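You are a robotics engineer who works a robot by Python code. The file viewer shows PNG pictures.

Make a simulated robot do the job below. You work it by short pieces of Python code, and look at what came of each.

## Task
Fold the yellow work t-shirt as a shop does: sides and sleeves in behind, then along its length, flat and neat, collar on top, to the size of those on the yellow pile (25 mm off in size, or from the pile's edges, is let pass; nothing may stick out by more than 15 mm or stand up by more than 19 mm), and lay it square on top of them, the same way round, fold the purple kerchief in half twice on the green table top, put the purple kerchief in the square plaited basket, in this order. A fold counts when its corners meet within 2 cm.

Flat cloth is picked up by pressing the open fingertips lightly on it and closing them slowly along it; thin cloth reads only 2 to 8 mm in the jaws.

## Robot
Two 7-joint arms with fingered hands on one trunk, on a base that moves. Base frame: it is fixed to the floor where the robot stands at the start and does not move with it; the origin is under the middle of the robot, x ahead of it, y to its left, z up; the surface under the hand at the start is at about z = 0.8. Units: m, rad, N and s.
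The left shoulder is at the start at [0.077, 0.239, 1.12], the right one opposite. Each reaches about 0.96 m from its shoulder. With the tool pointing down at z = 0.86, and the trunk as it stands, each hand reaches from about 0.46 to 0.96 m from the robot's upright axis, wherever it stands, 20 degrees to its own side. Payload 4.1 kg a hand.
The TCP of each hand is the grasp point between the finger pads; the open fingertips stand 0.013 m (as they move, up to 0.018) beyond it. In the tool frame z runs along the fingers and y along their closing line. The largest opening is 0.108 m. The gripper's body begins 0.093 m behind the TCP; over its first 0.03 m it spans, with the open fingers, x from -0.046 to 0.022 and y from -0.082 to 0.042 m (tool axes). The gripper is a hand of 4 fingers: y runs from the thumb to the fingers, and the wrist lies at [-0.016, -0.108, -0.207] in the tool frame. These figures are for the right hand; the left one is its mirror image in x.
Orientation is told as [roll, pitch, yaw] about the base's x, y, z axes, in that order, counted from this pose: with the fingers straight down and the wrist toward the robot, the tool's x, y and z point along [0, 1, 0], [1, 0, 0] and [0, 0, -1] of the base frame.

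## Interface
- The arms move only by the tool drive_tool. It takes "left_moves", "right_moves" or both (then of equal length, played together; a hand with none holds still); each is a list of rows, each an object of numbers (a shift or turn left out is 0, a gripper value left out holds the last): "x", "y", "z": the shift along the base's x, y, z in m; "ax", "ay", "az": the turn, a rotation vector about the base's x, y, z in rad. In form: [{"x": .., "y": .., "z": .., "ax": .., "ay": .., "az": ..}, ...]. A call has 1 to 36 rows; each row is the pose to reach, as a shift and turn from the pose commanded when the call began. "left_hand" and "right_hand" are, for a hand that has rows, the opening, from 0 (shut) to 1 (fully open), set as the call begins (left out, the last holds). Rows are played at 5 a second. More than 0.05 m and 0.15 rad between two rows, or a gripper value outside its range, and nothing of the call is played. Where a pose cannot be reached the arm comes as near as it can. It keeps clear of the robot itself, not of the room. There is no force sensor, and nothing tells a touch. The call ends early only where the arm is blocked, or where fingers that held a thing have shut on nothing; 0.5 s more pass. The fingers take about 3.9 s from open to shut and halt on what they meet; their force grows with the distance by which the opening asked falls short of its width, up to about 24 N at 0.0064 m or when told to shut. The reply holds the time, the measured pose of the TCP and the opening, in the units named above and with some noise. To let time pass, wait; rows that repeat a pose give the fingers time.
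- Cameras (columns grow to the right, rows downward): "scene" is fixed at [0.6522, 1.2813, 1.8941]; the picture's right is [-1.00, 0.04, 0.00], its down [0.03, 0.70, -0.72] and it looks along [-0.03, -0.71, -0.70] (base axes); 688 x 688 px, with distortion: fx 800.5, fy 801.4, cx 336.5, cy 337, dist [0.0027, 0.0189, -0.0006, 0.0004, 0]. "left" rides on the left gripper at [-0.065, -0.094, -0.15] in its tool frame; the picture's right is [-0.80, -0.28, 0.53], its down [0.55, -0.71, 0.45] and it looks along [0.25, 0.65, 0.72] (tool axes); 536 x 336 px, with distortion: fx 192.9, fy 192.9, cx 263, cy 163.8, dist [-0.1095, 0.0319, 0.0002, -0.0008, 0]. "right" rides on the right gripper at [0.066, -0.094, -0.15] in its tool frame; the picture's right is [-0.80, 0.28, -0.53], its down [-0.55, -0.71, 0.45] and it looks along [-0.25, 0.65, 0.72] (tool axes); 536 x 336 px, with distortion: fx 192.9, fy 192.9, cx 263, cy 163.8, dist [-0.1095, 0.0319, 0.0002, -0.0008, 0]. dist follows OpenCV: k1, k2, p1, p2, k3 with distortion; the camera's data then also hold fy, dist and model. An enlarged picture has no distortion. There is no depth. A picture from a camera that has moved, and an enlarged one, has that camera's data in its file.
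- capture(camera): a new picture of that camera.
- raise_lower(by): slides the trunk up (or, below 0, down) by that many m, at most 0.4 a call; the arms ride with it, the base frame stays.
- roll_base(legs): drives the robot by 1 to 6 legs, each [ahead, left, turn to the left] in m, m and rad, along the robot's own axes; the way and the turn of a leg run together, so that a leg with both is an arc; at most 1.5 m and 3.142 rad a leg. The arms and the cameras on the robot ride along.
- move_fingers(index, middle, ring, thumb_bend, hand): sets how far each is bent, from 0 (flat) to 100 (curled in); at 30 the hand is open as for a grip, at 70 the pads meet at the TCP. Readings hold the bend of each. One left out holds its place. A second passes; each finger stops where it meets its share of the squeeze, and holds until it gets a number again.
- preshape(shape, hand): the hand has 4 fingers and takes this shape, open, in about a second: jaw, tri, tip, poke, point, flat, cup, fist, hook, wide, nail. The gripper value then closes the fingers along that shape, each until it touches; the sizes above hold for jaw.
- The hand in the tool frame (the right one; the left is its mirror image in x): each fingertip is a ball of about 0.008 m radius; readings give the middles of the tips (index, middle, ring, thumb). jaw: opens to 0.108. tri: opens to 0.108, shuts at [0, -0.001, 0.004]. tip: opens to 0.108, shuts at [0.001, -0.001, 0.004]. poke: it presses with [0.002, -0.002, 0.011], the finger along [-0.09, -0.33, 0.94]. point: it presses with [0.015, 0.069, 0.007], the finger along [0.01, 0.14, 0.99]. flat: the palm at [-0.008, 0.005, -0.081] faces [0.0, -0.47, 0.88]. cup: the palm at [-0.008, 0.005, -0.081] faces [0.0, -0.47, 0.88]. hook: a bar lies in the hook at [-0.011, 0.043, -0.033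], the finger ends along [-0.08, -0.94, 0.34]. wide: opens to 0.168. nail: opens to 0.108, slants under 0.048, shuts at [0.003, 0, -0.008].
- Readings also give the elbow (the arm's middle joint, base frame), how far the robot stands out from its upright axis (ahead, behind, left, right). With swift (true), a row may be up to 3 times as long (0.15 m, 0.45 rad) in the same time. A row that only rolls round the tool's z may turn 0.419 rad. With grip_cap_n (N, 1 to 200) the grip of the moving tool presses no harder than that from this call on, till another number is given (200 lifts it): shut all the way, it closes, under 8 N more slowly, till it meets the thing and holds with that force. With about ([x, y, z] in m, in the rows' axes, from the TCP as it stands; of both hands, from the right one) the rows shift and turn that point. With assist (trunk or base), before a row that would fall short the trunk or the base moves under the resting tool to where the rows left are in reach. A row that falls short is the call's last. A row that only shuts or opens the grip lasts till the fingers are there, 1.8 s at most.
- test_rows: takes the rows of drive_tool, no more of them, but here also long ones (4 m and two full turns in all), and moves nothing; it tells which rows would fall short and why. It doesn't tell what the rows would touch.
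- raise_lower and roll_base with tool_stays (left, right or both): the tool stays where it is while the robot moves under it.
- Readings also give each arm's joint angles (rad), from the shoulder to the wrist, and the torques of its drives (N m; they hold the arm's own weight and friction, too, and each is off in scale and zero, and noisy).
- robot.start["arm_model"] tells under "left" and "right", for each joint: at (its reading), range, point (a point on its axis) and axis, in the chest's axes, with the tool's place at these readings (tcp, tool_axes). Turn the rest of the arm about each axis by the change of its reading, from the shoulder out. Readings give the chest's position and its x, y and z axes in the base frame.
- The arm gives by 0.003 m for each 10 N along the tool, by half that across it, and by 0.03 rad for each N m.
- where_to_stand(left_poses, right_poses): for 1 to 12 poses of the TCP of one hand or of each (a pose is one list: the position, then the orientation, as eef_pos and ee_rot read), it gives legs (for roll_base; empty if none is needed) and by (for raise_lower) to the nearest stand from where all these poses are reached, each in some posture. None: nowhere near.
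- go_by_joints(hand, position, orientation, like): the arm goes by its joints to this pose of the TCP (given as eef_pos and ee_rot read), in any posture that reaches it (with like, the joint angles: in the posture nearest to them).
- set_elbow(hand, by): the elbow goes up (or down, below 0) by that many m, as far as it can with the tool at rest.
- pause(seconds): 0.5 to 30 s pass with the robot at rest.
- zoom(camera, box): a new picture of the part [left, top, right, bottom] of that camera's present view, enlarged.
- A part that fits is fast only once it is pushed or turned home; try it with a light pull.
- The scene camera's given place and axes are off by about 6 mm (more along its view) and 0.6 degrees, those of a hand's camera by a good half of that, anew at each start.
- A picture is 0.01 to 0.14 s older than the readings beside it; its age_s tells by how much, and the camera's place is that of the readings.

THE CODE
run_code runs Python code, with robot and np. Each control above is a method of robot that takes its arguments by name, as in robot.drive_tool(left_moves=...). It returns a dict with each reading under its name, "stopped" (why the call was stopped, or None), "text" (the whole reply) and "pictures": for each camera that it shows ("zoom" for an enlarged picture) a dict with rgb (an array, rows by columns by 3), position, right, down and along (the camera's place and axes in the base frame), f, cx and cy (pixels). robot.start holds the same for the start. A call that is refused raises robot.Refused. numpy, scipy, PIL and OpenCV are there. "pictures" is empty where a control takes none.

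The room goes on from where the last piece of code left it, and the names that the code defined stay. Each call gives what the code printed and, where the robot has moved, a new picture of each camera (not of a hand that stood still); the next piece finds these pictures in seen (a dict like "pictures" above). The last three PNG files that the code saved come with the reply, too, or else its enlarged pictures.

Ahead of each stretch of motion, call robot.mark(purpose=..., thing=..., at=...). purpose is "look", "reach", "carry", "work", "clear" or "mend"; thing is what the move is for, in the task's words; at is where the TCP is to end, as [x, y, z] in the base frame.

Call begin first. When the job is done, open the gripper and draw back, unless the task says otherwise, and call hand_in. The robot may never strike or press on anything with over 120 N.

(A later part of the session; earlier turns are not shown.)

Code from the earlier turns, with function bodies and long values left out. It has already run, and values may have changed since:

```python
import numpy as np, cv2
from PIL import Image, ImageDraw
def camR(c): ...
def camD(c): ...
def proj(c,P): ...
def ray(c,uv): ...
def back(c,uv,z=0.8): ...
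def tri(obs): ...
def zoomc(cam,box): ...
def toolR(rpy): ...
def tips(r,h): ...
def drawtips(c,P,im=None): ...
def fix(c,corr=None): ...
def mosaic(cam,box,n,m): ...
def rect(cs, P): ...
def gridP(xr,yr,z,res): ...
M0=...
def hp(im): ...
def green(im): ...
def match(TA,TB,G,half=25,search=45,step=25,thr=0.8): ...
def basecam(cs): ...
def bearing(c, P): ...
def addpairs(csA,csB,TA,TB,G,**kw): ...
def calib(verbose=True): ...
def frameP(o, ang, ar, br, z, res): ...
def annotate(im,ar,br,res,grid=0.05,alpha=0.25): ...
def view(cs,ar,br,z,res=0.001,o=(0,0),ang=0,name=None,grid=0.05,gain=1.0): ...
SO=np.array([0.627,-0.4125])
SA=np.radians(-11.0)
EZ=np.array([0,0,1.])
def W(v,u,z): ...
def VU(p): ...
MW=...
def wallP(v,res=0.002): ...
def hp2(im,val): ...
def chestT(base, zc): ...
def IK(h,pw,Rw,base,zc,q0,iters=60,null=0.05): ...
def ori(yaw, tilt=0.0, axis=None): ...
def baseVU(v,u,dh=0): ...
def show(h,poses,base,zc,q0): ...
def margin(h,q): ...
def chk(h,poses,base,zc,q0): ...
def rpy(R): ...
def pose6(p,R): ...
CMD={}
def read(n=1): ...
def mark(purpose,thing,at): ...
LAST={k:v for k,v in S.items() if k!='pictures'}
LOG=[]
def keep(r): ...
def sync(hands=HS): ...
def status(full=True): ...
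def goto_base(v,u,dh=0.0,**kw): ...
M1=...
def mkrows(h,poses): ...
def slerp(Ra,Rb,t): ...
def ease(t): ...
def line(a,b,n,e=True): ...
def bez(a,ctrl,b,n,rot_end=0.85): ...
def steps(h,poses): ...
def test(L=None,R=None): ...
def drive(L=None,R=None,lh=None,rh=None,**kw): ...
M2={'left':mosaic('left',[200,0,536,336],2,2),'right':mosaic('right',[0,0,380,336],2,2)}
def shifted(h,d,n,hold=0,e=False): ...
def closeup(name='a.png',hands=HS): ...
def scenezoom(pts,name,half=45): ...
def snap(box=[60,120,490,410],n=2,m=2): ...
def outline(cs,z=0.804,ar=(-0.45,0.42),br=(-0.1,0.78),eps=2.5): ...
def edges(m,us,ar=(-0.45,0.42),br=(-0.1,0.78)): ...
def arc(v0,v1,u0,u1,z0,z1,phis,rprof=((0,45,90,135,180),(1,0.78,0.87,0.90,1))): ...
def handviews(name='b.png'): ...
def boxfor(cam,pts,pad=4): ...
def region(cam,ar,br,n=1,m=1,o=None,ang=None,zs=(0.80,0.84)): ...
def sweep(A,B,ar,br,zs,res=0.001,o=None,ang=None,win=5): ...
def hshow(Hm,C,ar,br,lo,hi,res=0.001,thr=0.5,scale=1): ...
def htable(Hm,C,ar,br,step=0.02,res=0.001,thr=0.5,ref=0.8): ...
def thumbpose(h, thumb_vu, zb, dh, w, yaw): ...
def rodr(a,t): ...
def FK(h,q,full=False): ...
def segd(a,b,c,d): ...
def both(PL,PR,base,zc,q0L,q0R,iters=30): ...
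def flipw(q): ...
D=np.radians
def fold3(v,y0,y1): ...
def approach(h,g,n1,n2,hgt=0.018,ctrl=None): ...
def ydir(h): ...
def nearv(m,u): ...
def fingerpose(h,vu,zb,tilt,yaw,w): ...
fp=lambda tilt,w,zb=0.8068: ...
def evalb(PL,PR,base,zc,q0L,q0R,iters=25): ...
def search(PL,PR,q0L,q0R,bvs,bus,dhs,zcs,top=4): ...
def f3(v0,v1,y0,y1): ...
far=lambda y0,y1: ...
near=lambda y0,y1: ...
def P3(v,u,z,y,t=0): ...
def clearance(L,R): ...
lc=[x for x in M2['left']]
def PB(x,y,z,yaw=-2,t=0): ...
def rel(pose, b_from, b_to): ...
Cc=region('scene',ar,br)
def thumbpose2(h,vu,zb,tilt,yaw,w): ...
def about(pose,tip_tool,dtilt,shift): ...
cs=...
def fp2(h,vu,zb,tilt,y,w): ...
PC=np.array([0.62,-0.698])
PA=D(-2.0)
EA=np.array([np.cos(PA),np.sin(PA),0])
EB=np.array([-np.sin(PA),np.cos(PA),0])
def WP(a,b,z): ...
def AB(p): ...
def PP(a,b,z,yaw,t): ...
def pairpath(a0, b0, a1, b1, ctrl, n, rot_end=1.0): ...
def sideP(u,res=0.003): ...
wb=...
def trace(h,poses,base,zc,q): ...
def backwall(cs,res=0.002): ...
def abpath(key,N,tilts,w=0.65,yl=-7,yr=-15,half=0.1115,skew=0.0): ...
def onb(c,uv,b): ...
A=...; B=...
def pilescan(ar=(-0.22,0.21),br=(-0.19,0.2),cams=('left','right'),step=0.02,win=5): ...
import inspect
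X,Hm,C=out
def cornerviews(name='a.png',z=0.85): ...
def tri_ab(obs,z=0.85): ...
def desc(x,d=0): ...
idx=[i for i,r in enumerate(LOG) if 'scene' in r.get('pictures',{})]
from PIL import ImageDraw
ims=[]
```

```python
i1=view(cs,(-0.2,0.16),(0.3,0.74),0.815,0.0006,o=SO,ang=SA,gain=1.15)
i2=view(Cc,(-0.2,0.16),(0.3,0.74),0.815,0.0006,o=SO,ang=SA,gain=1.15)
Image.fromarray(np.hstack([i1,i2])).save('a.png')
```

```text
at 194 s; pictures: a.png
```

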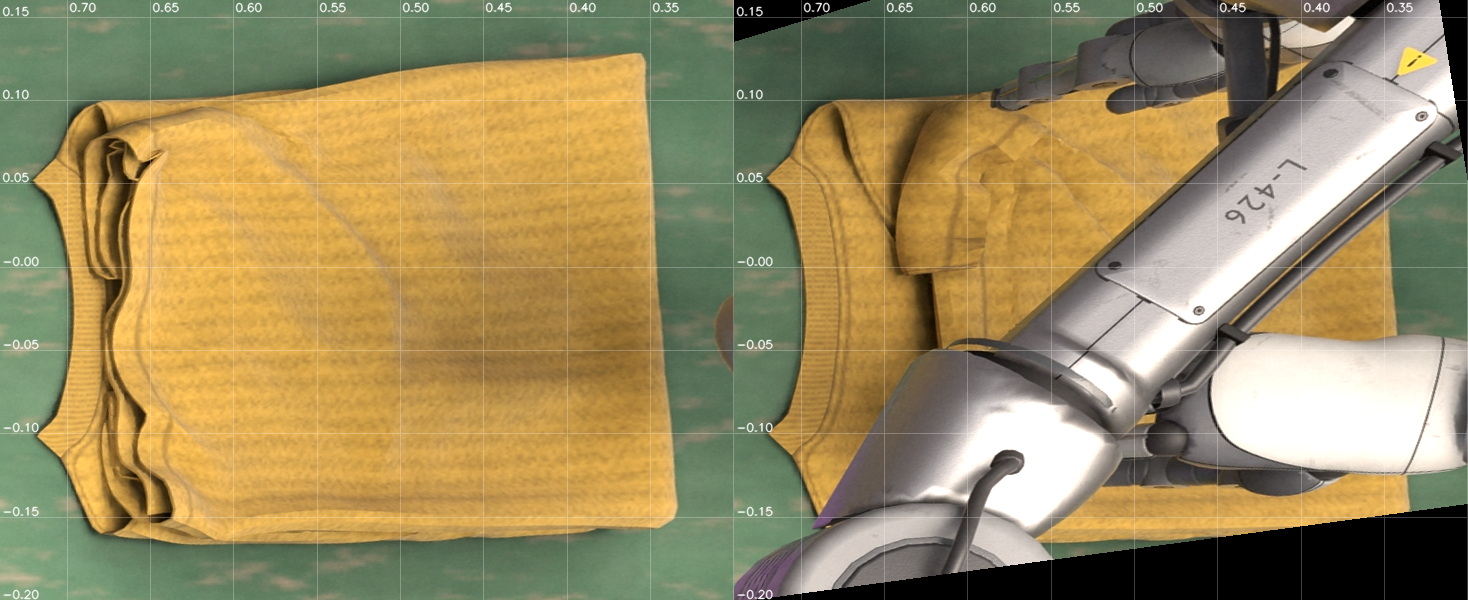

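View /workdir/runs/start0/pile_t.png

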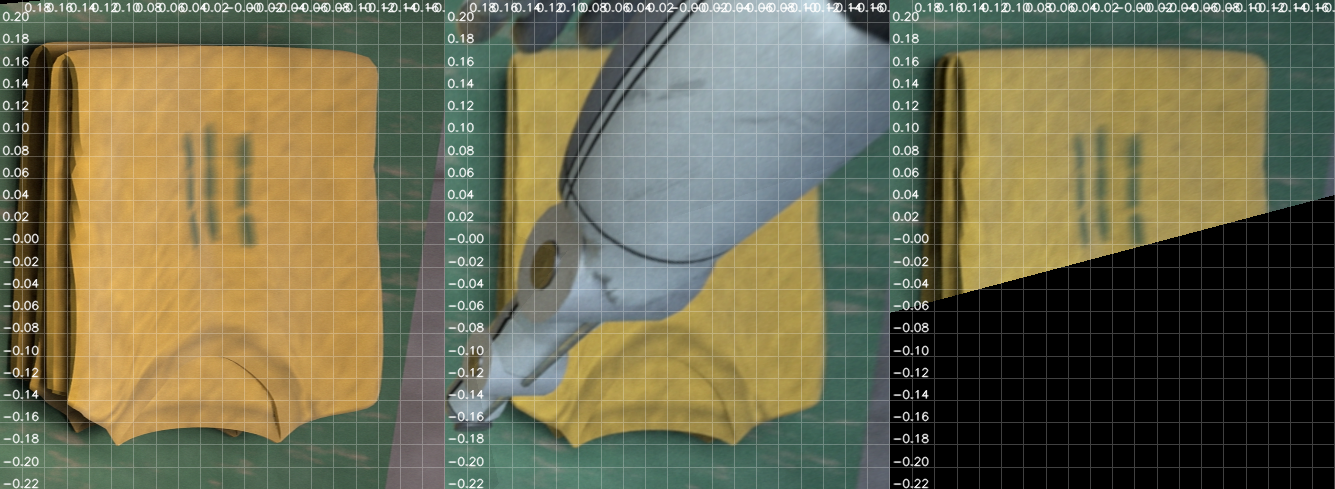

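```python
def tipT(w): return np.array([0,-w/2-0.008,0.003])
def tipF(w): return np.array([0,w/2+0.008,0.004])
def Rp(yaw,t):
    y=PA+D(yaw); return ori(y,t,np.array([-np.sin(y),np.cos(y),0]))
def atT(a,b,z,yaw,t,w): R=Rp(yaw,t); return (WP(a,b,z)-R@tipT(w),R)
def atF(a,b,z,yaw,t,w): R=Rp(yaw,t); return (WP(a,b,z)-R@tipF(w),R)
def show_tips(pose,w):
    p,R=pose; T=p+R@tipT(w); F=p+R@tipF(w); return 'T',np.round(np.r_[AB(T),T[2]],4),'F',np.round(np.r_[AB(F),F[2]],4)
seam=np.array([-0.155,0.10]); yl=np.array([np.cos(D(-23)),np.sin(D(-23))])
gL=atT(*(seam-0.014*yl),0.841,-23,-0.5,0.034); print(show_tips(gL,0.034))
gR=atF(-0.10,-0.171,0.834,-90,0.6,0.040); print(show_tips(gR,0.040))
preL=(gL[0]+0.02*EZ-0.02*(yl[0]*EA+yl[1]*EB),gL[1]); preR=(gR[0]+0.035*EZ-0.005*EB,gR[1])
L=bez(CMD['left'],[WP(-0.19,0.13,0.96)],preL,14,0.95); R=bez(CMD['right'],[WP(-0.10,-0.15,0.98)],preR,14,0.95)
test(L,R); clearance(L,R)
def elb(h,path):
    b=LAST['robot x, y, heading']; zc=LAST['chest position'][2]; q=np.array(LAST[h+'_joint angles'])
    for k,(p,Rm) in enumerate(path):
        q,e,pts=IK(h,p,Rm,b,zc,q,iters=15,null=0.01)
        if k%3==0 or k==len(path)-1: print(h,k,np.round(q,2),np.round(e,4),'elbow',VU(pts[3]),round(pts[3][2],3),'wrist',VU(pts[5]),round(pts[5][2],3))
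elb('left',L); elb('right',R)
```

```text
('T', array([-0.1679,  0.1055,  0.841 ]), 'F', array([-0.1271,  0.0881,  0.8641]))
('T', array([-0.1   , -0.1253,  0.8664]), 'F', array([-0.1  , -0.171,  0.834]))
L steps [0.014 0.055]
R steps [0.012 0.126]
every row is in reach
clearance [0.23 0.23 0.24 0.25 0.25 0.26 0.26 0.27 0.27 0.27 0.27 0.27 0.27 0.27]
left 0 [ 1.86  0.3  -1.62  2.18  1.11 -1.52  2.33] 0.0 elbow [-0.0715  0.164 ] 1.321 wrist [-0.1756 -0.1421] 1.206
left 3 [ 1.87  0.21 -1.69  2.25  0.97 -1.6   2.47] 0.0 elbow [-0.0756  0.1298] 1.311 wrist [-0.23   -0.1435] 1.173
left 6 [ 1.86  0.07 -1.81  2.28  0.79 -1.72  2.6 ] 0.0 elbow [-0.084   0.0845] 1.285 wrist [-0.2811 -0.1438] 1.123
left 9 [ 1.81 -0.06 -1.94  2.23  0.62 -1.82  2.66] 0.0 elbow [-0.0944  0.0494] 1.246 wrist [-0.3111 -0.1422] 1.065
left 12 [ 1.72 -0.13 -2.06  2.14  0.46 -1.89  2.64] 0.0 elbow [-0.1002  0.0374] 1.204 wrist [-0.3199 -0.14  ] 1.014
left 13 [ 1.69 -0.13 -2.07  2.12  0.42 -1.89  2.62] 0.0 elbow [-0.0995  0.0403] 1.192 wrist [-0.3187 -0.141 ] 1.005
right 0 [ 1.93  1.71 -2.08  2.17 -1.93  0.92 -1.97] 0.0 elbow [-0.3353 -0.5954] 1.352 wrist [-0.1229 -0.3816] 1.212
right 3 [ 1.81  1.72 -1.99  2.08 -1.82  0.99 -1.85] 0.0 elbow [-0.3342 -0.5988] 1.342 wrist [-0.1023 -0.4023] 1.208
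right 6 [ 1.68  1.7  -1.94  1.95 -1.69  1.04 -1.68] 0.0 elbow [-0.3254 -0.6002] 1.33 wrist [-0.0765 -0.4305] 1.191
right 9 [ 1.54  1.66 -1.9   1.83 -1.55  1.05 -1.52] 0.0 elbow [-0.3113 -0.6006] 1.314 wrist [-0.0536 -0.4583] 1.161
right 12 [ 1.41  1.62 -1.86  1.73 -1.44  1.04 -1.39] 0.0 elbow [-0.2988 -0.601 ] 1.295 wrist [-0.0395 -0.4785] 1.128
right 13 [ 1.38  1.61 -1.84  1.72 -1.43  1.03 -1.38] 0.0 elbow [-0.2965 -0.6012] 1.29 wrist [-0.0386 -0.4802] 1.12
at 194 s; pictures: scene
```

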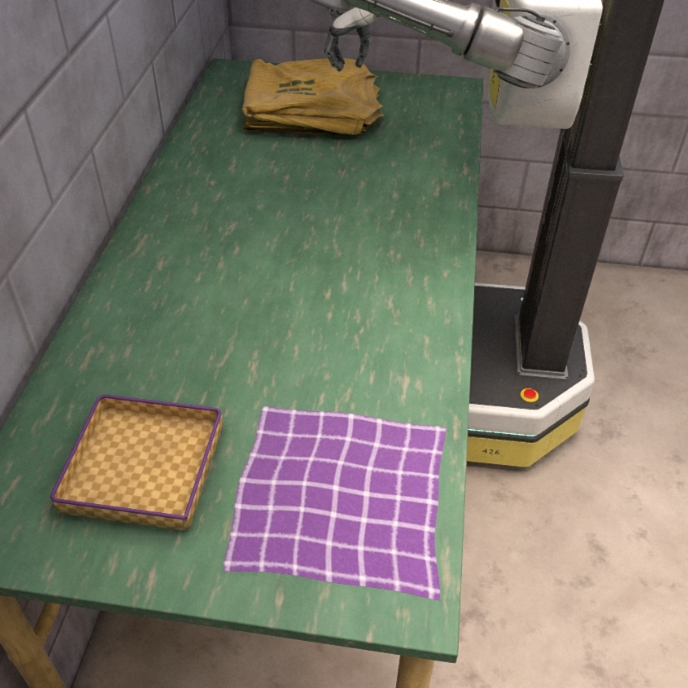

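```python
endL=(gL[0]+0.045*EB+0.025*EZ+0.03*EA,gL[1]); endR=(gR[0]+0.065*EB+0.025*EZ-0.02*EA,gR[1])
ok=test(L+line(preL,gL,3)+line(gL,endL,6),R+line(preR,gR,3)+line(gR,endR,6))
if ok:
    mark('mend','yellow work t-shirt (shoulders of the top half)',gL[0])
    drive(L,R,lh=0.034/0.108,rh=0.040/0.108); status()
    Image.fromarray(np.hstack([zoomc('left',[200,100,420,260])['rgb'][:330],zoomc('right',[150,100,370,260])['rgb'][:330]])).resize((1600,493),Image.LANCZOS).save('a.png')
```

```text
L steps [0.014 0.055]
R steps [0.015 0.126]
every row is in reach
t 197.1 stopped None base vu [-0.5274 -0.0152] dh 0.022 chest z 1.1984
  left vu [-0.1344 -0.2037] z 0.8755 rot [ 0.002 -0.499 -0.438] w 0.0333 err [-0.0002  0.0001 -0.0001] tipz [0.8746 0.8747 0.879  0.8524]
     q [1.695, -0.131, -2.07, 2.124, 0.422, -1.899, 2.618] elbow [0.536, -0.352, 1.193] tq [14.83, 7.21, 5.83, 1.29, -1.46, -0.87, 0.19]
  right vu [-0.0266 -0.4511] z 0.8871 rot [-0.007  0.597 -1.607] w 0.0393 err [ 0.0002 -0.0006 -0.001 ] tipz [0.8592 0.8598 0.8635 0.8923]
     q [1.581, 1.583, -2.1, 1.723, -1.384, 0.958, -1.393] elbow [0.231, -0.936, 1.312] tq [15.82, 2.51, 8.38, -2.3, 0.59, -0.06, -0.3]
at 197 s; pictures: scene, right, left, a.png
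```

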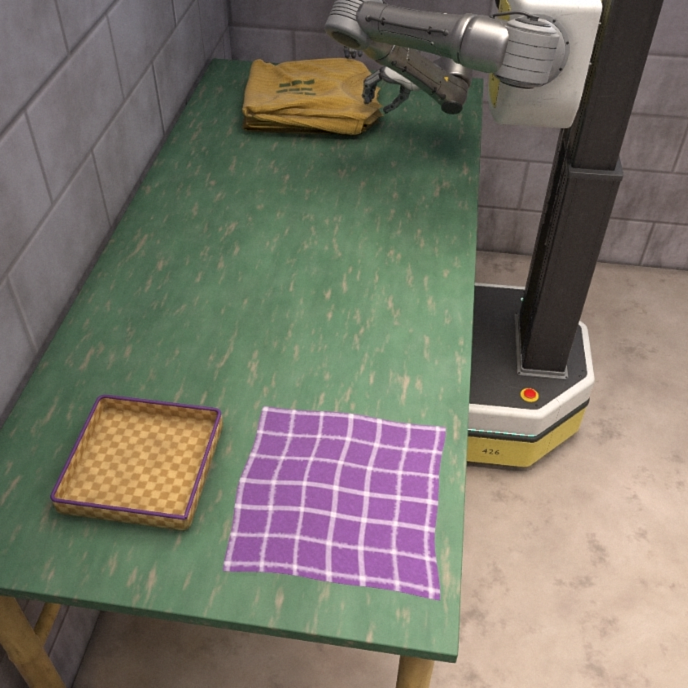

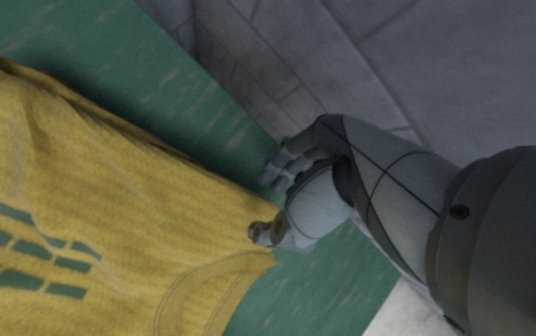

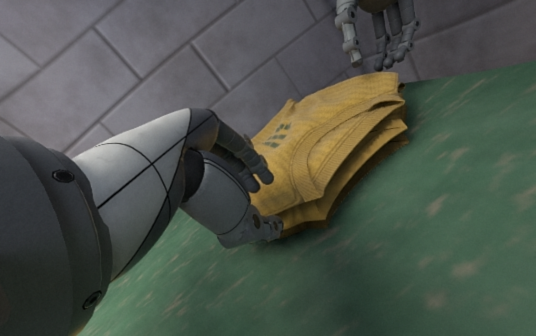

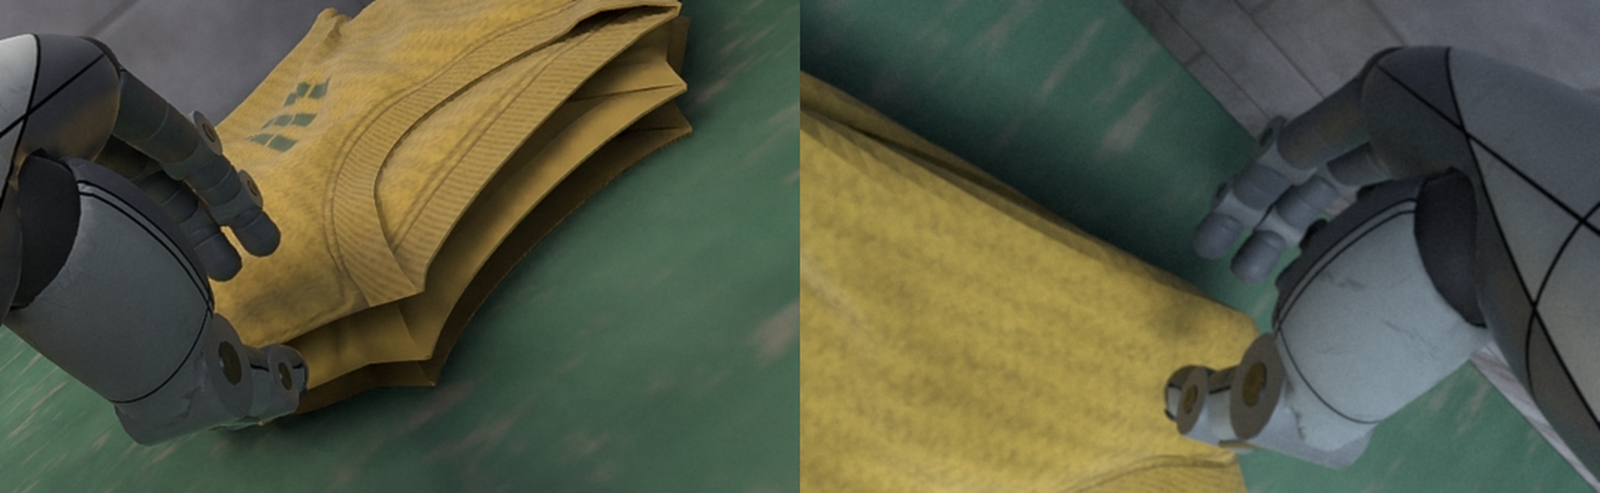

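```python
c=fix(zoomc('right',[0,30,290,260])); print(AB(c['position']),c['position'][2]); c=fix(zoomc('left',[260,60,420,240])); print(AB(c['position']),c['position'][2])
cs=region('right',(-0.2,0.2),(-0.2,-0.06),3,2,o=PC,ang=PA,zs=(0.80,0.87))
im=view(cs,(-0.2,0.21),(-0.2,-0.06),0.85,0.0004,o=PC,ang=PA,gain=2.0,grid=0.02)
z1=zoomc('left',[340,60,420,150])['rgb']; z2=zoomc('left',[265,160,345,245])['rgb']
def fit(x,h): return np.array(Image.fromarray(np.clip(x*1.6,0,255).astype(np.uint8)).resize((int(x.shape[1]*h/x.shape[0]),h),Image.LANCZOS))
zz=np.vstack([fit(z1,512),fit(z2,512)]) if z1.shape==z2.shape else fit(z1,1024)
Image.fromarray(np.hstack([im[:1024],zz])).save('a.png')
```

```text
[-0.0297 -0.1622] 1.0640486758920091
[-0.3351  0.1074] 0.9632255053153466
at 197 s; pictures: a.png
```

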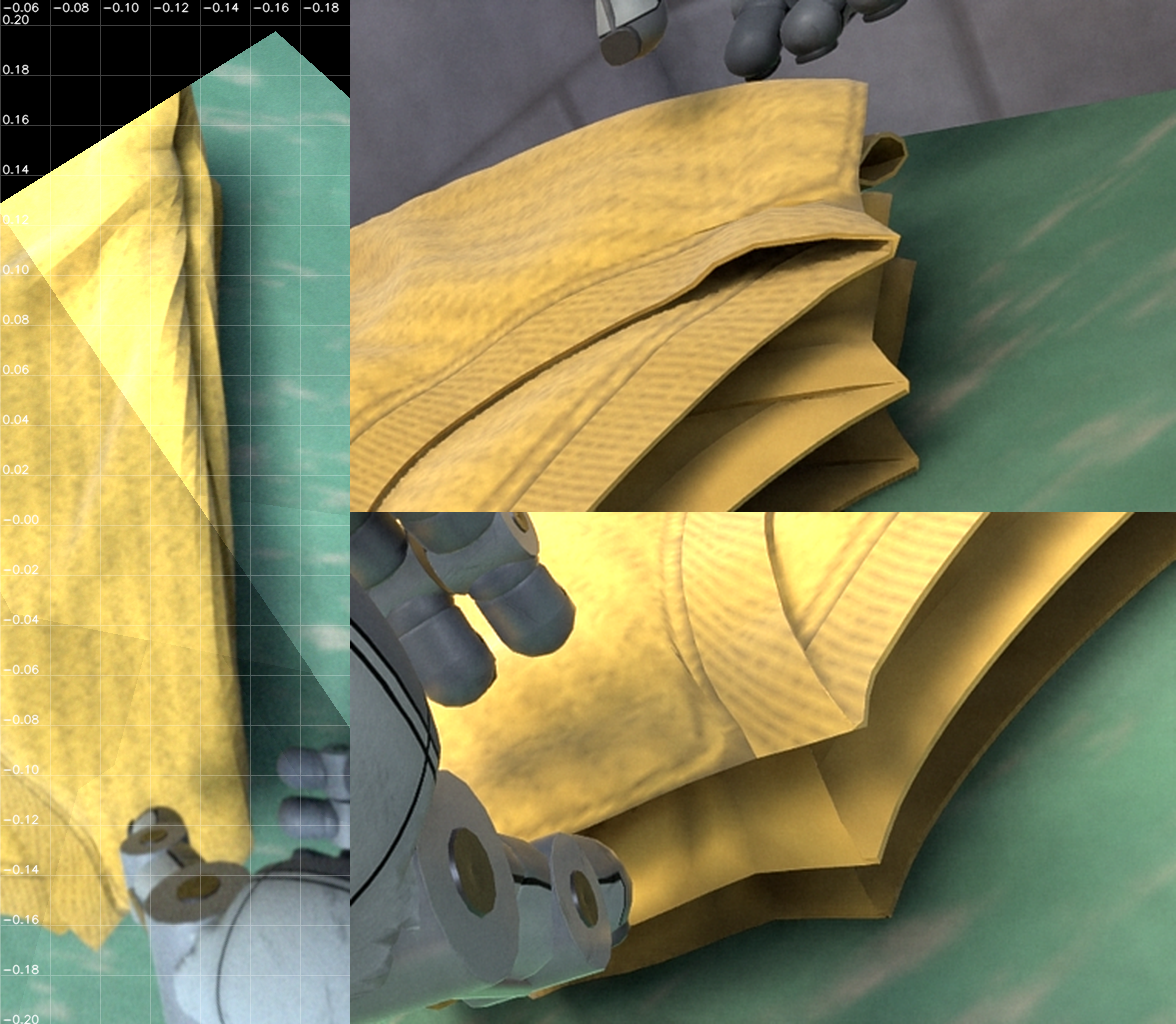

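```python
zc=zoomc('left',[340,60,420,150]); print(zc['rgb'].shape)
im=np.clip(zc['rgb']*1.6,0,255).astype(np.uint8); sc=3
cz=fix(zc)
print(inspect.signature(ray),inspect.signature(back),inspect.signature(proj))
s=zc['rgb'].shape[0]/512
def abz_at(px,py,a=None,z=None,c=cz):
    d=camR(c).T@np.array([(px-c['cx'])/c['f'],(py-c['cy'])/c['f'],1]); o=c['position']
    t=(z-o[2])/d[2] if z is not None else (a-AB(o)[0])/(d@EA); p=o+t*d; return np.round(np.r_[AB(p),p[2]],4)
for nm,(px,py) in dict(corner=(868,82),loop_out=(903,140),loop_c=(885,158),loop_low=(905,160),pilec=(890,195),pilec2=(912,262)).items():
    print(nm,[abz_at((px-350)*s,py*s,a=a_) for a_ in (-0.115,-0.13,-0.145)])
z3=zoomc('left',[378,66,418,106])['rgb']; Image.fromarray(np.clip(z3*1.8,0,255).astype(np.uint8)).resize((int(z3.shape[1]*2.5),int(z3.shape[0]*2.5)),Image.LANCZOS).save('a.png')
z4=zoomc('right',[60,70,290,240])['rgb']; Image.fromarray(np.clip(z4*1.8,0,255).astype(np.uint8)).resize((int(z4.shape[1]*2.5),int(z4.shape[0]*2.5)),Image.LANCZOS).save('b.png')
```

```text
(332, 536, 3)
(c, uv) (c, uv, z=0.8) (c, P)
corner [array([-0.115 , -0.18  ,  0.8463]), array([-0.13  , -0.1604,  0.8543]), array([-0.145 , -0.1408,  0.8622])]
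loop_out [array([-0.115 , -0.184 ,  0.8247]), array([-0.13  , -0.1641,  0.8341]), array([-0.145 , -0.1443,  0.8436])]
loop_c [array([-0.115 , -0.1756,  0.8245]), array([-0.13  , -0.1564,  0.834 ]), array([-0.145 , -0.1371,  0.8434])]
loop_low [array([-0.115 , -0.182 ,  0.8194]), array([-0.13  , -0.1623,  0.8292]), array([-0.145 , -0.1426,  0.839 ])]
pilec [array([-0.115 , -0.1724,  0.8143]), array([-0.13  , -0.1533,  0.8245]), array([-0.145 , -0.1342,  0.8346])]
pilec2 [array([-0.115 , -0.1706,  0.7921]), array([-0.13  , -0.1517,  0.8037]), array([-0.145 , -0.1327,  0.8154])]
at 197 s; pictures: a.png, b.png
```

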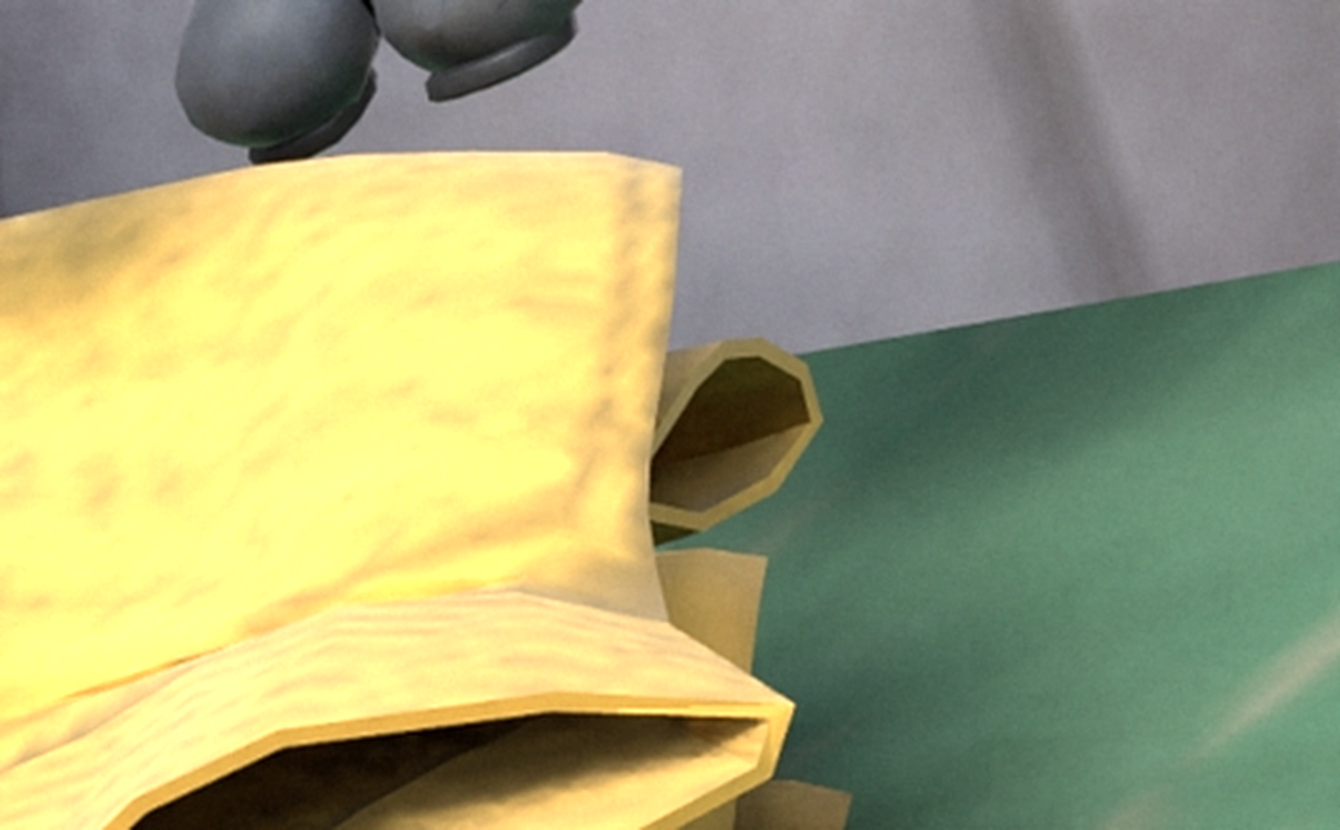

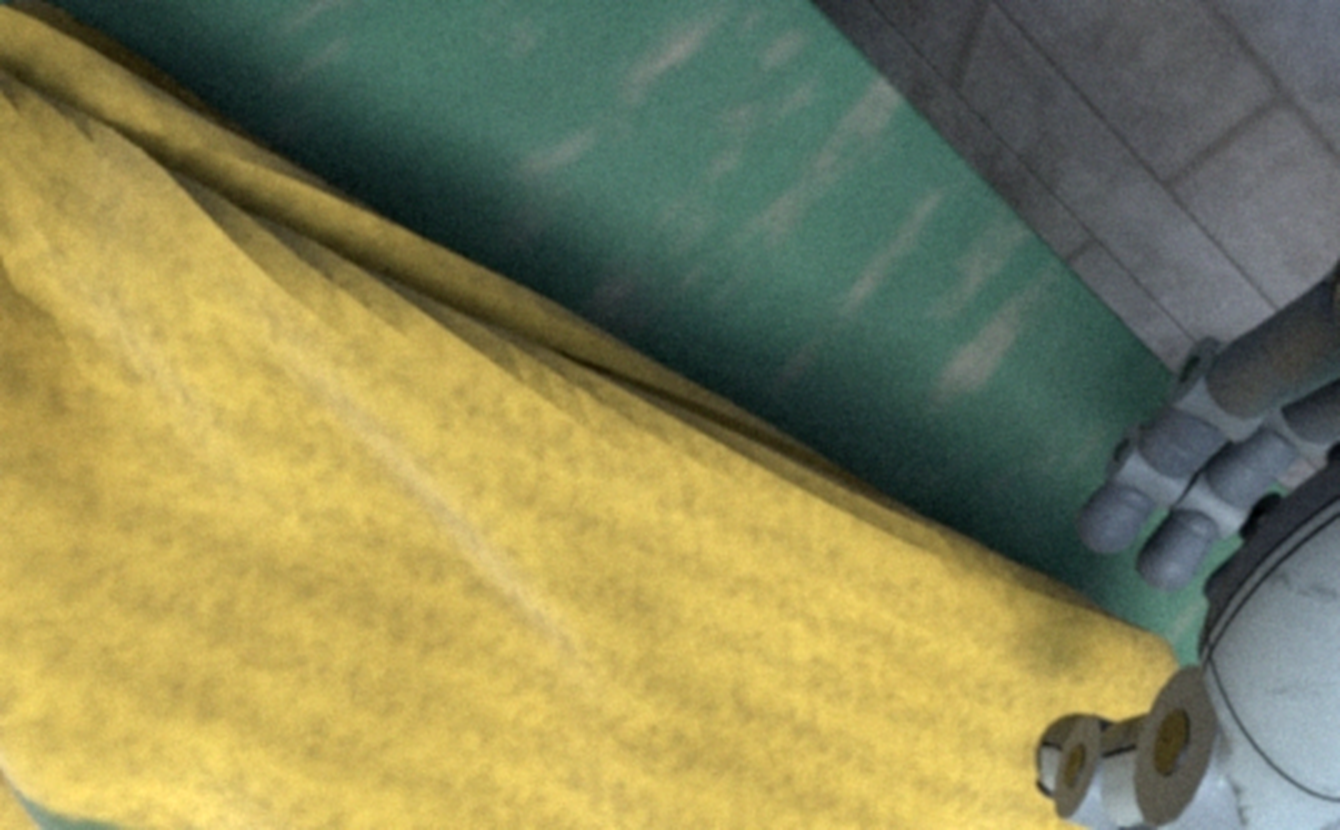

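```python
L=line(preL,gL,4,False)
mark('mend','yellow work t-shirt (left shoulder seam)',gL[0])
drive(L,None); status(False)
Ls=[]
for k in range(1,9):
    t=min(1,k/6.5); w=0.034*(1-t)+0.003*t
    Ls.append(atF(*(seam+(0.030-0.003*t)*yl),0.8641-0.010*t,-23,-0.5,w))
print([show_tips(Ls[k],0.034*(1-min(1,(k+1)/6.5))+0.003*min(1,(k+1)/6.5)) for k in (0,3,7)])
z1=zoomc('left',[230,140,350,250])['rgb']; Image.fromarray(np.clip(z1*1.6,0,255).astype(np.uint8)).save('b.png')
scenezoom([WP(-0.14,0.1,0.85)],'a.png',half=30)
```

```text
t 198.4 stopped None base vu [-0.5274 -0.0151] dh 0.022 chest z 1.1985
  left vu [-0.1163 -0.2081] z 0.8576 rot [ 0.    -0.494 -0.44 ] w 0.0339 err [-0.0014  0.0008  0.002 ] tipz [0.8566 0.8567 0.8609 0.835 ]
  right vu [-0.027  -0.4505] z 0.8877 rot [-0.005  0.597 -1.606] w 0.0393 err [-0.0001 -0.     -0.0004] tipz [0.8598 0.8604 0.864  0.8929]
[('T', array([-0.1648,  0.1042,  0.8418]), 'F', array([-0.1278,  0.0885,  0.8626])), ('T', array([-0.1545,  0.0998,  0.844 ]), 'F', array([-0.1291,  0.089 ,  0.8579])), ('T', array([-0.1459,  0.0962,  0.8459]), 'F', array([-0.1301,  0.0895,  0.8541]))]
at 199 s; pictures: scene, left, b.png, a.png
```

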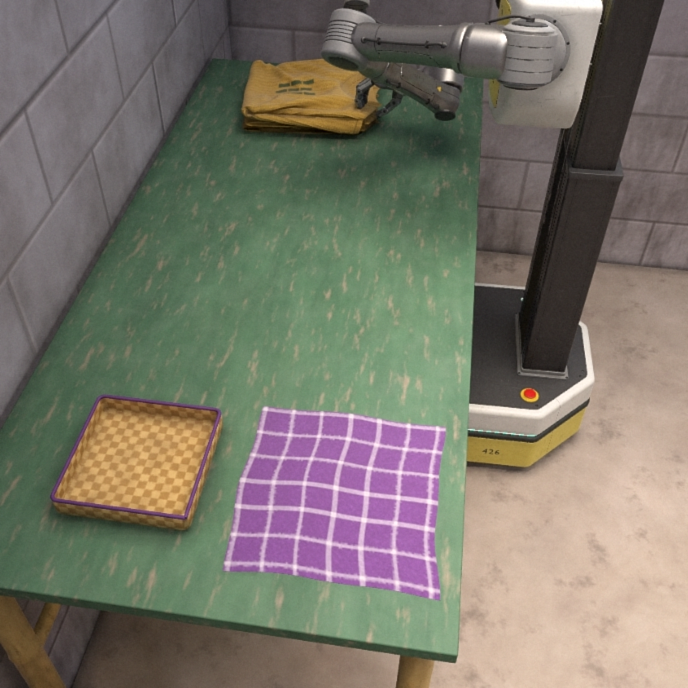

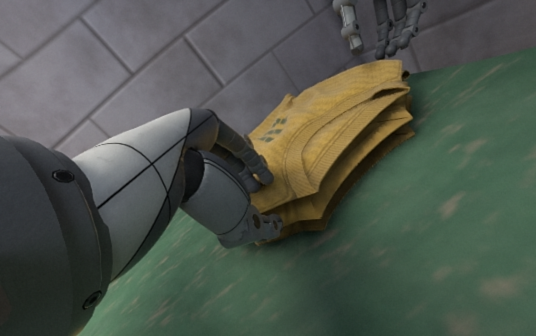

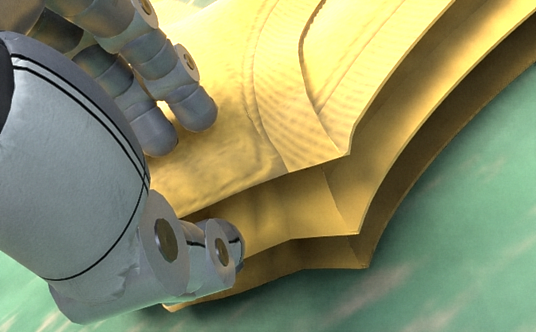

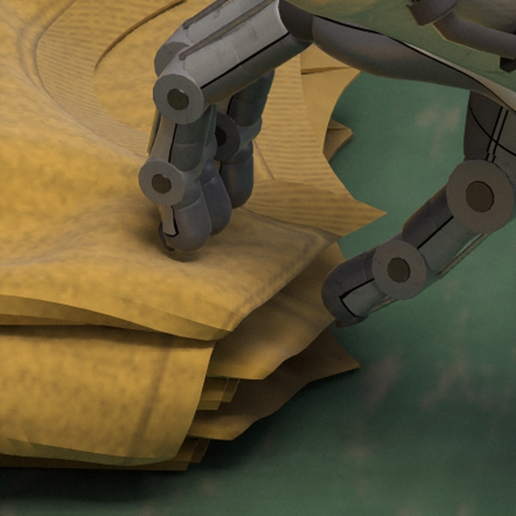

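```python
Ls=[]
for k in range(1,9):
    t=min(1,k/6.5); w=0.034*(1-t)+0.003*t
    Ls.append(atF(*(seam+(0.029-0.003*t)*yl),0.8666-0.0115*t,-23,-0.5,w))
drive(Ls,None,lh=0.0); status(False)
zA=zoomc('scene',[335,75,395,135])['rgb']; zB=zoomc('left',[230,140,350,250])['rgb']
p,Rm=CMD['left']
drive(line(CMD['left'],(p+0.035*EZ+0.008*EA,Rm),4),None); status(False)
def two(name,za,zb,g=1.5):
    Image.fromarray(np.hstack([fit(za,560) if g==1.6 else np.array(Image.fromarray(np.clip(za*g,0,255).astype(np.uint8)).resize((int(za.shape[1]*560/za.shape[0]),560),Image.LANCZOS)),np.array(Image.fromarray(np.clip(zb*g,0,255).astype(np.uint8)).resize((int(zb.shape[1]*560/zb.shape[0]),560),Image.LANCZOS))])).save(name)
two('a.png',zA,zB); two('b.png',zoomc('scene',[325,65,395,135])['rgb'],zoomc('left',[230,140,370,270])['rgb'])
```

```text
t 201.2 stopped None base vu [-0.5273 -0.0152] dh 0.022 chest z 1.199
  left vu [-0.1056 -0.2107] z 0.8547 rot [ 0.002 -0.499 -0.438] w 0.0 err [0.0002 0.0001 0.0006] tipz [0.8451 0.8448 0.8458 0.8393]
  right vu [-0.0265 -0.4509] z 0.8874 rot [-0.005  0.597 -1.607] w 0.0393 err [ 0.0003 -0.0005 -0.0007] tipz [0.8595 0.8601 0.8637 0.8926]
t 202.5 stopped None base vu [-0.5274 -0.0152] dh 0.022 chest z 1.199
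  left vu [-0.0976 -0.2096] z 0.8889 rot [ 0.002 -0.499 -0.438] w 0.0 err [ 0.0004 -0.     -0.0002] tipz [0.8784 0.8788 0.88   0.8739]
  right vu [-0.0265 -0.4509] z 0.8875 rot [-0.005  0.597 -1.607] w 0.0393 err [ 0.0003 -0.0005 -0.0006] tipz [0.8596 0.8602 0.8638 0.8927]
at 203 s; pictures: scene, left, a.png, b.png
```

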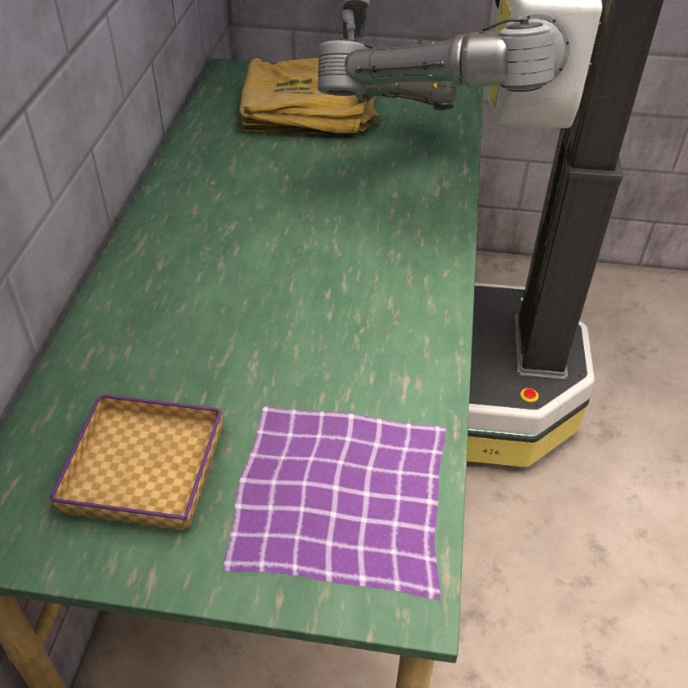

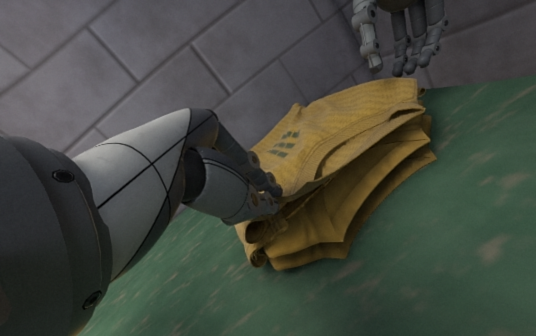

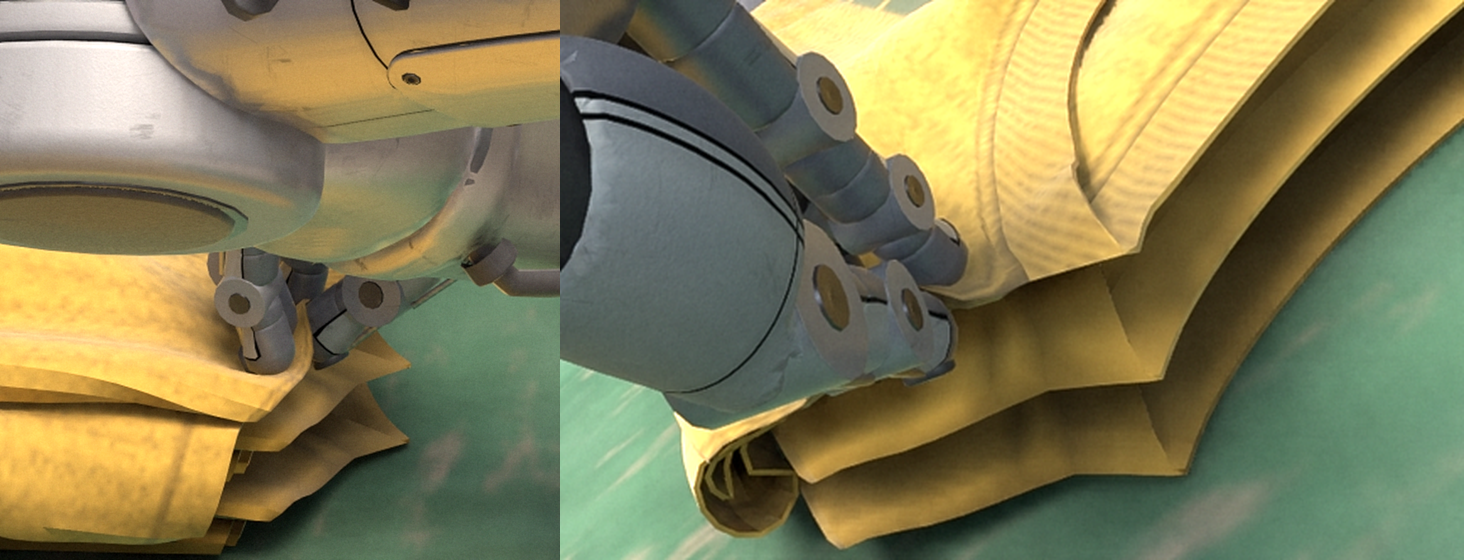

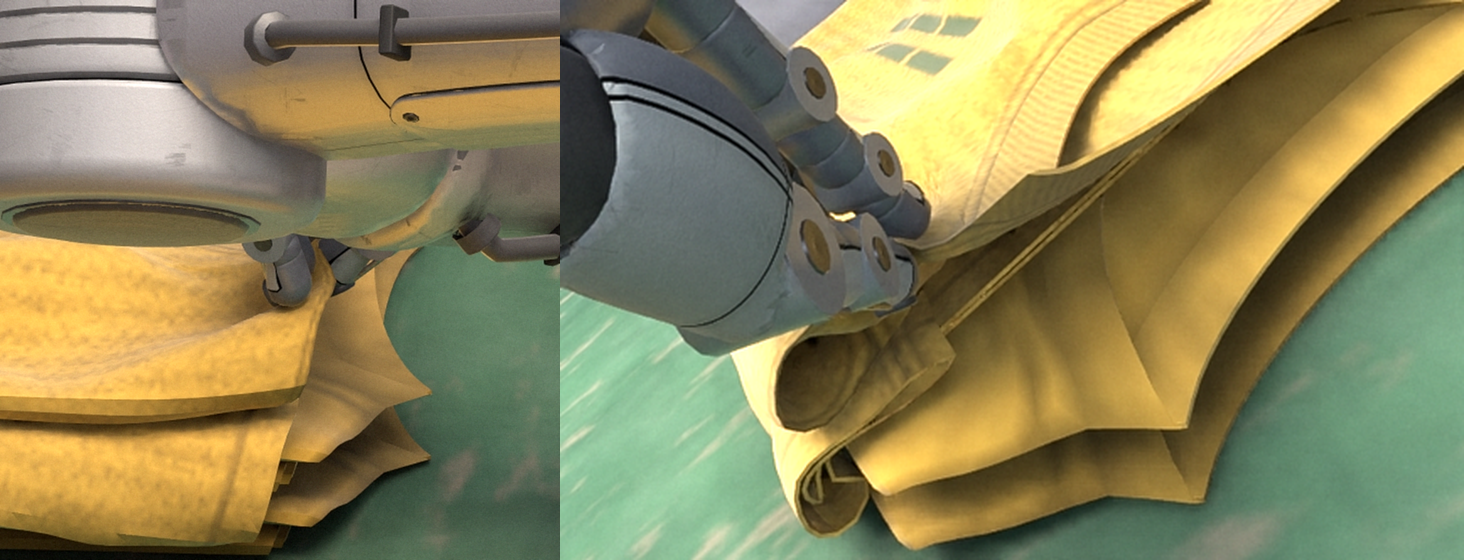

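```python
Sn=mosaic('scene',[235,45,405,145],2,1)
i1=view(X['scene'],(-0.22,0.22),(0.08,0.22),0.82,0.0005,o=PC,ang=PA,gain=1.8,grid=0.02)
i2=view(Sn,(-0.22,0.22),(0.08,0.22),0.82,0.0005,o=PC,ang=PA,gain=1.8,grid=0.02)
cl=region('left',(-0.21,-0.05),(-0.18,0.19),3,2,o=PC,ang=PA,zs=(0.80,0.87))
i3=view(cl,(-0.22,-0.06),(-0.18,0.19),0.835,0.0004,o=PC,ang=PA,gain=1.7,grid=0.02)
i4=view(X['left'],(-0.22,-0.06),(-0.18,0.19),0.822,0.0004,o=PC,ang=PA,gain=1.5,grid=0.02)
r_=np.vstack([i3,i4]); H_=max(i1.shape[0],r_.shape[0]); pad=lambda x: np.pad(x,((0,H_-x.shape[0]),(0,0),(0,0)))
Image.fromarray(np.hstack([pad(i1),pad(i2),pad(r_)])).save('a.png')
```

```text
at 207 s; pictures: a.png
```

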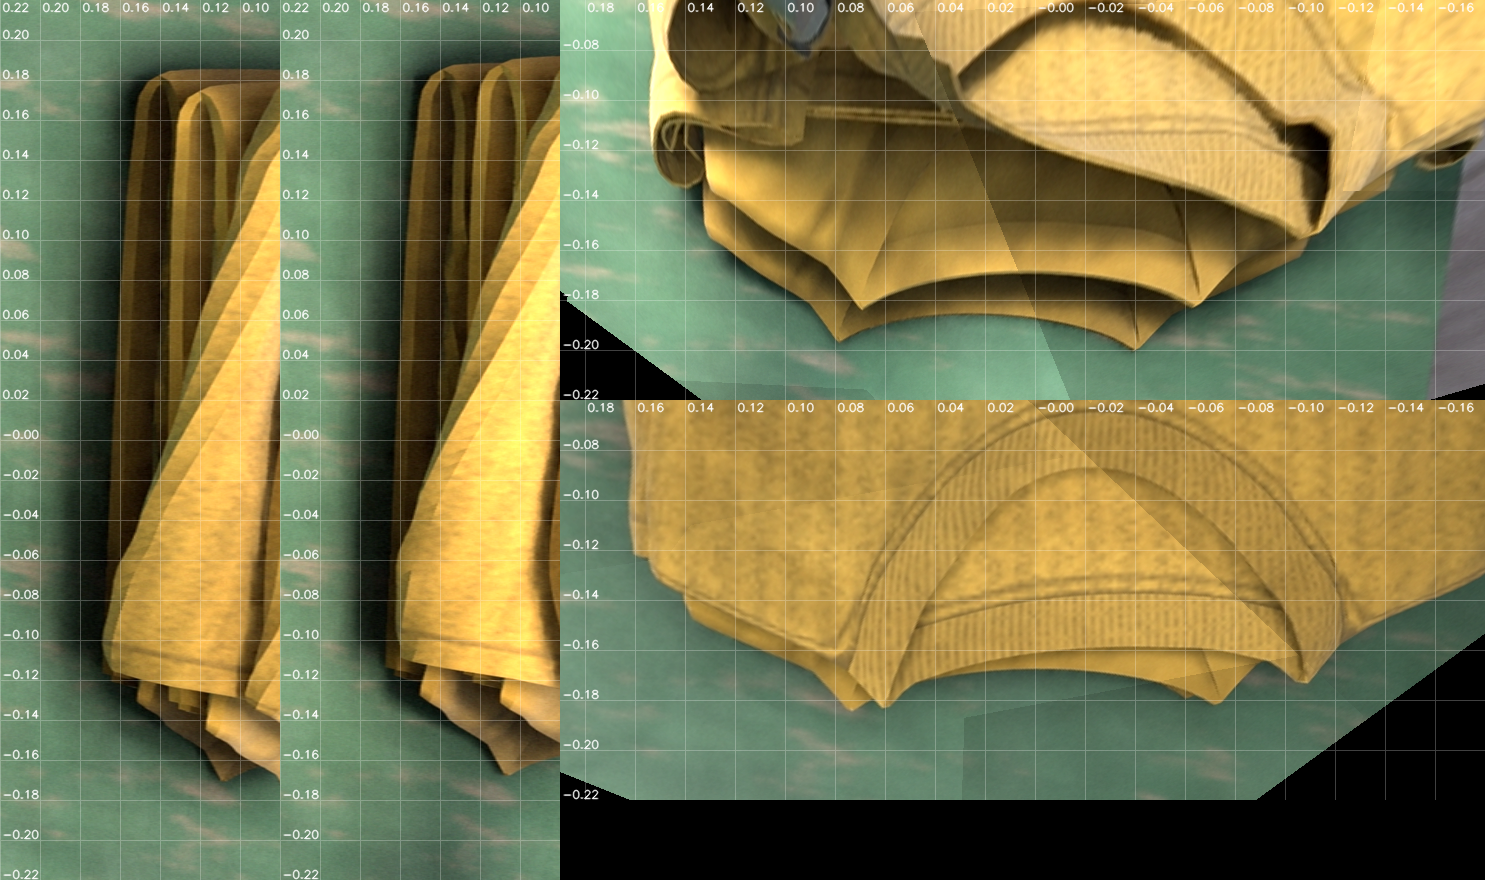

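```python
def atP(a,b,z,yaw,t): return (WP(a,b,z),Rp(yaw,t))
print('left now',AB(CMD['left'][0]),CMD['left'][0][2])
holdL=atP(-0.052,0.072,0.915,-25,0.40)
for yaw,t in ((10,-0.35),(0,-0.35),(-15,-0.35),(20,-0.3)):
    hov=atP(-0.14,0.10,0.885,yaw,t)
    L=bez(CMD['left'],[WP(-0.11,0.08,0.915)],holdL,18,0.8)
    R=bez(CMD['right'],[WP(-0.13,-0.17,0.96),WP(-0.24,-0.05,0.93),WP(-0.21,0.09,0.90)],hov,18,0.9)
    R2=line(hov,atP(-0.115,0.10,0.855,yaw,t),3)+line(atP(-0.115,0.10,0.855,yaw,t),atP(-0.115,-0.08,0.855,yaw,t),6)
    print('==',yaw,t); test(L+[L[-1]]*9,R+R2); clearance(L+[L[-1]]*9,R+R2)
elb('left',L); elb('right',R+R2)
```

```text
left now [-0.1325  0.0938] 0.8890557876308217
== 10 -0.35
L steps [0.006 0.075]
R steps [0.037 0.142]
right hand would fall short: row 10, 11, 12, 13, 14, 15, 16, 17, 18, 19, 20, 21 (row 10: joint 4 at its end (1 is at the shoulder); short by 0.016 m and 0.07 rad; another posture of the arm reaches the last pose; with assist the robot looks for a place from which the rows are in reach)
clearance [0.25 0.25 0.24 0.23 0.22 0.2  0.19 0.17 0.15 0.14 0.13 0.11 0.1  0.1  0.1  0.09 0.09 0.08 0.08 0.06 0.06 0.05 0.05 0.08 0.11 0.14 0.15]
== 0 -0.35
L steps [0.006 0.075]
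R steps [0.037 0.132]
right hand would fall short: row 10, 11, 12, 13, 14, 15, 16, 17, 18, 19, 20, 21, 22, 23 (row 10: joint 4 at its end (1 is at the shoulder); short by 0.026 m and 0.122 rad; another posture of the arm reaches the last pose; with assist the robot looks for a place from which the rows are in reach)
clearance [0.25 0.25 0.24 0.23 0.22 0.2  0.19 0.17 0.15 0.14 0.13 0.11 0.11 0.1  0.09 0.09 0.09 0.08 0.07 0.06 0.05 0.05 0.05 0.08 0.11 0.14 0.16]
== -15 -0.35
L steps [0.006 0.075]
R steps [0.037 0.116]
right hand would fall short: row 9, 10, 11, 12, 13, 14, 15, 16, 17, 18, 19, 20, 21, 22, 23, 24, 25, 26, 27 (row 9: joint 4 at its end (1 is at the shoulder); short by 0.014 m and 0.052 rad; another posture of the arm reaches the last pose; with assist the robot looks for a place from which the rows are in reach)
clearance [0.25 0.25 0.24 0.23 0.22 0.2  0.19 0.17 0.15 0.14 0.13 0.12 0.11 0.1  0.1  0.09 0.09 0.08 0.07 0.06 0.05 0.05 0.06 0.08 0.11 0.14 0.16]
== 20 -0.3
L steps [0.006 0.075]
R steps [0.037 0.152]
right hand would fall short: row 11, 12, 13, 14, 15, 16 (row 11: joint 4 at its end (1 is at the shoulder); short by 0.017 m and 0.087 rad; another posture of the arm reaches the last pose; with assist the robot looks for a place from which the rows are in reach)
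clearance [0.25 0.25 0.24 0.23 0.22 0.2  0.19 0.17 0.15 0.14 0.12 0.11 0.1  0.1  0.09 0.09 0.09 0.08 0.08 0.06 0.06 0.05 0.05 0.07 0.1  0.13 0.15]
left 0 [ 1.41  0.02 -1.88  2.04  0.19 -1.88  2.19] 0.0 elbow [-0.0834  0.1175] 1.114 wrist [-0.2752 -0.1487] 1.029
left 3 [ 1.4   0.07 -1.74  2.05  0.35 -1.77  2.08] 0.0 elbow [-0.0772  0.1361] 1.119 wrist [-0.2409 -0.1572] 1.066
left 6 [ 1.42  0.12 -1.6   2.    0.6  -1.64  1.95] 0.0 elbow [-0.0705  0.1494] 1.135 wrist [-0.1891 -0.1692] 1.104
left 9 [ 1.46  0.15 -1.49  1.89  0.88 -1.53  1.79] 0.0 elbow [-0.0658  0.1537] 1.155 wrist [-0.1273 -0.1825] 1.131
left 12 [ 1.5   0.15 -1.43  1.74  1.12 -1.45  1.62] 0.0 elbow [-0.0644  0.1484] 1.171 wrist [-0.0683 -0.194 ] 1.145
left 15 [ 1.52  0.14 -1.43  1.64  1.22 -1.42  1.53] 0.0 elbow [-0.0643  0.1431] 1.181 wrist [-0.0372 -0.1978] 1.148
left 17 [ 1.54  0.14 -1.44  1.62  1.24 -1.39  1.51] 0.0 elbow [-0.064  0.142] 1.186 wrist [-0.0289 -0.1977] 1.148
right 0 [ 1.56  1.62 -2.06  1.76 -1.44  0.95 -1.43] 0.0 elbow [-0.2993 -0.597 ] 1.313 wrist [-0.0497 -0.4787] 1.129
right 3 [ 1.55  1.77 -1.95  1.97 -1.68  0.91 -1.53] 0.0 elbow [-0.3525 -0.6109] 1.318 wrist [-0.1079 -0.4624] 1.15
right 6 [ 1.49  1.88 -1.86  2.28 -2.02  0.82 -1.55] 0.0 elbow [-0.397  -0.6168] 1.321 wrist [-0.1912 -0.4221] 1.147
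right 9 [ 1.38  1.83 -1.79  2.48 -2.54  0.84 -1.38] 0.0649 elbow [-0.3775 -0.6165] 1.314 wrist [-0.2323 -0.3908] 1.114
right 12 [ 1.05  1.67 -1.51  2.48 -2.83  0.96 -1.43] 0.1476 elbow [-0.3293 -0.6161] 1.269 wrist [-0.2204 -0.3708] 1.067
right 15 [ 0.49  1.47 -0.88  2.48 -2.83  0.88 -1.94] 0.0858 elbow [-0.3338 -0.6208] 1.167 wrist [-0.2226 -0.3302] 1.041
right 18 [ 0.36  1.32 -0.71  2.48 -2.73  0.88 -2.16] 0.0187 elbow [-0.3362 -0.6108] 1.107 wrist [-0.2263 -0.3016] 1.038
right 21 [ 0.3   1.32 -0.68  2.41 -2.7   0.76 -2.24] 0.0 elbow [-0.3486 -0.6126] 1.101 wrist [-0.2142 -0.3161] 1.021
right 24 [ 0.19  1.59 -0.66  2.22 -2.57  0.34 -2.3 ] 0.0 elbow [-0.3893 -0.6339] 1.193 wrist [-0.1978 -0.4198] 1.021
right 26 [ 0.25  1.69 -0.8   2.09 -2.46  0.12 -2.38] 0.0 elbow [-0.3927 -0.6332] 1.232 wrist [-0.1895 -0.4725] 1.021
at 212 s; pictures: scene
```

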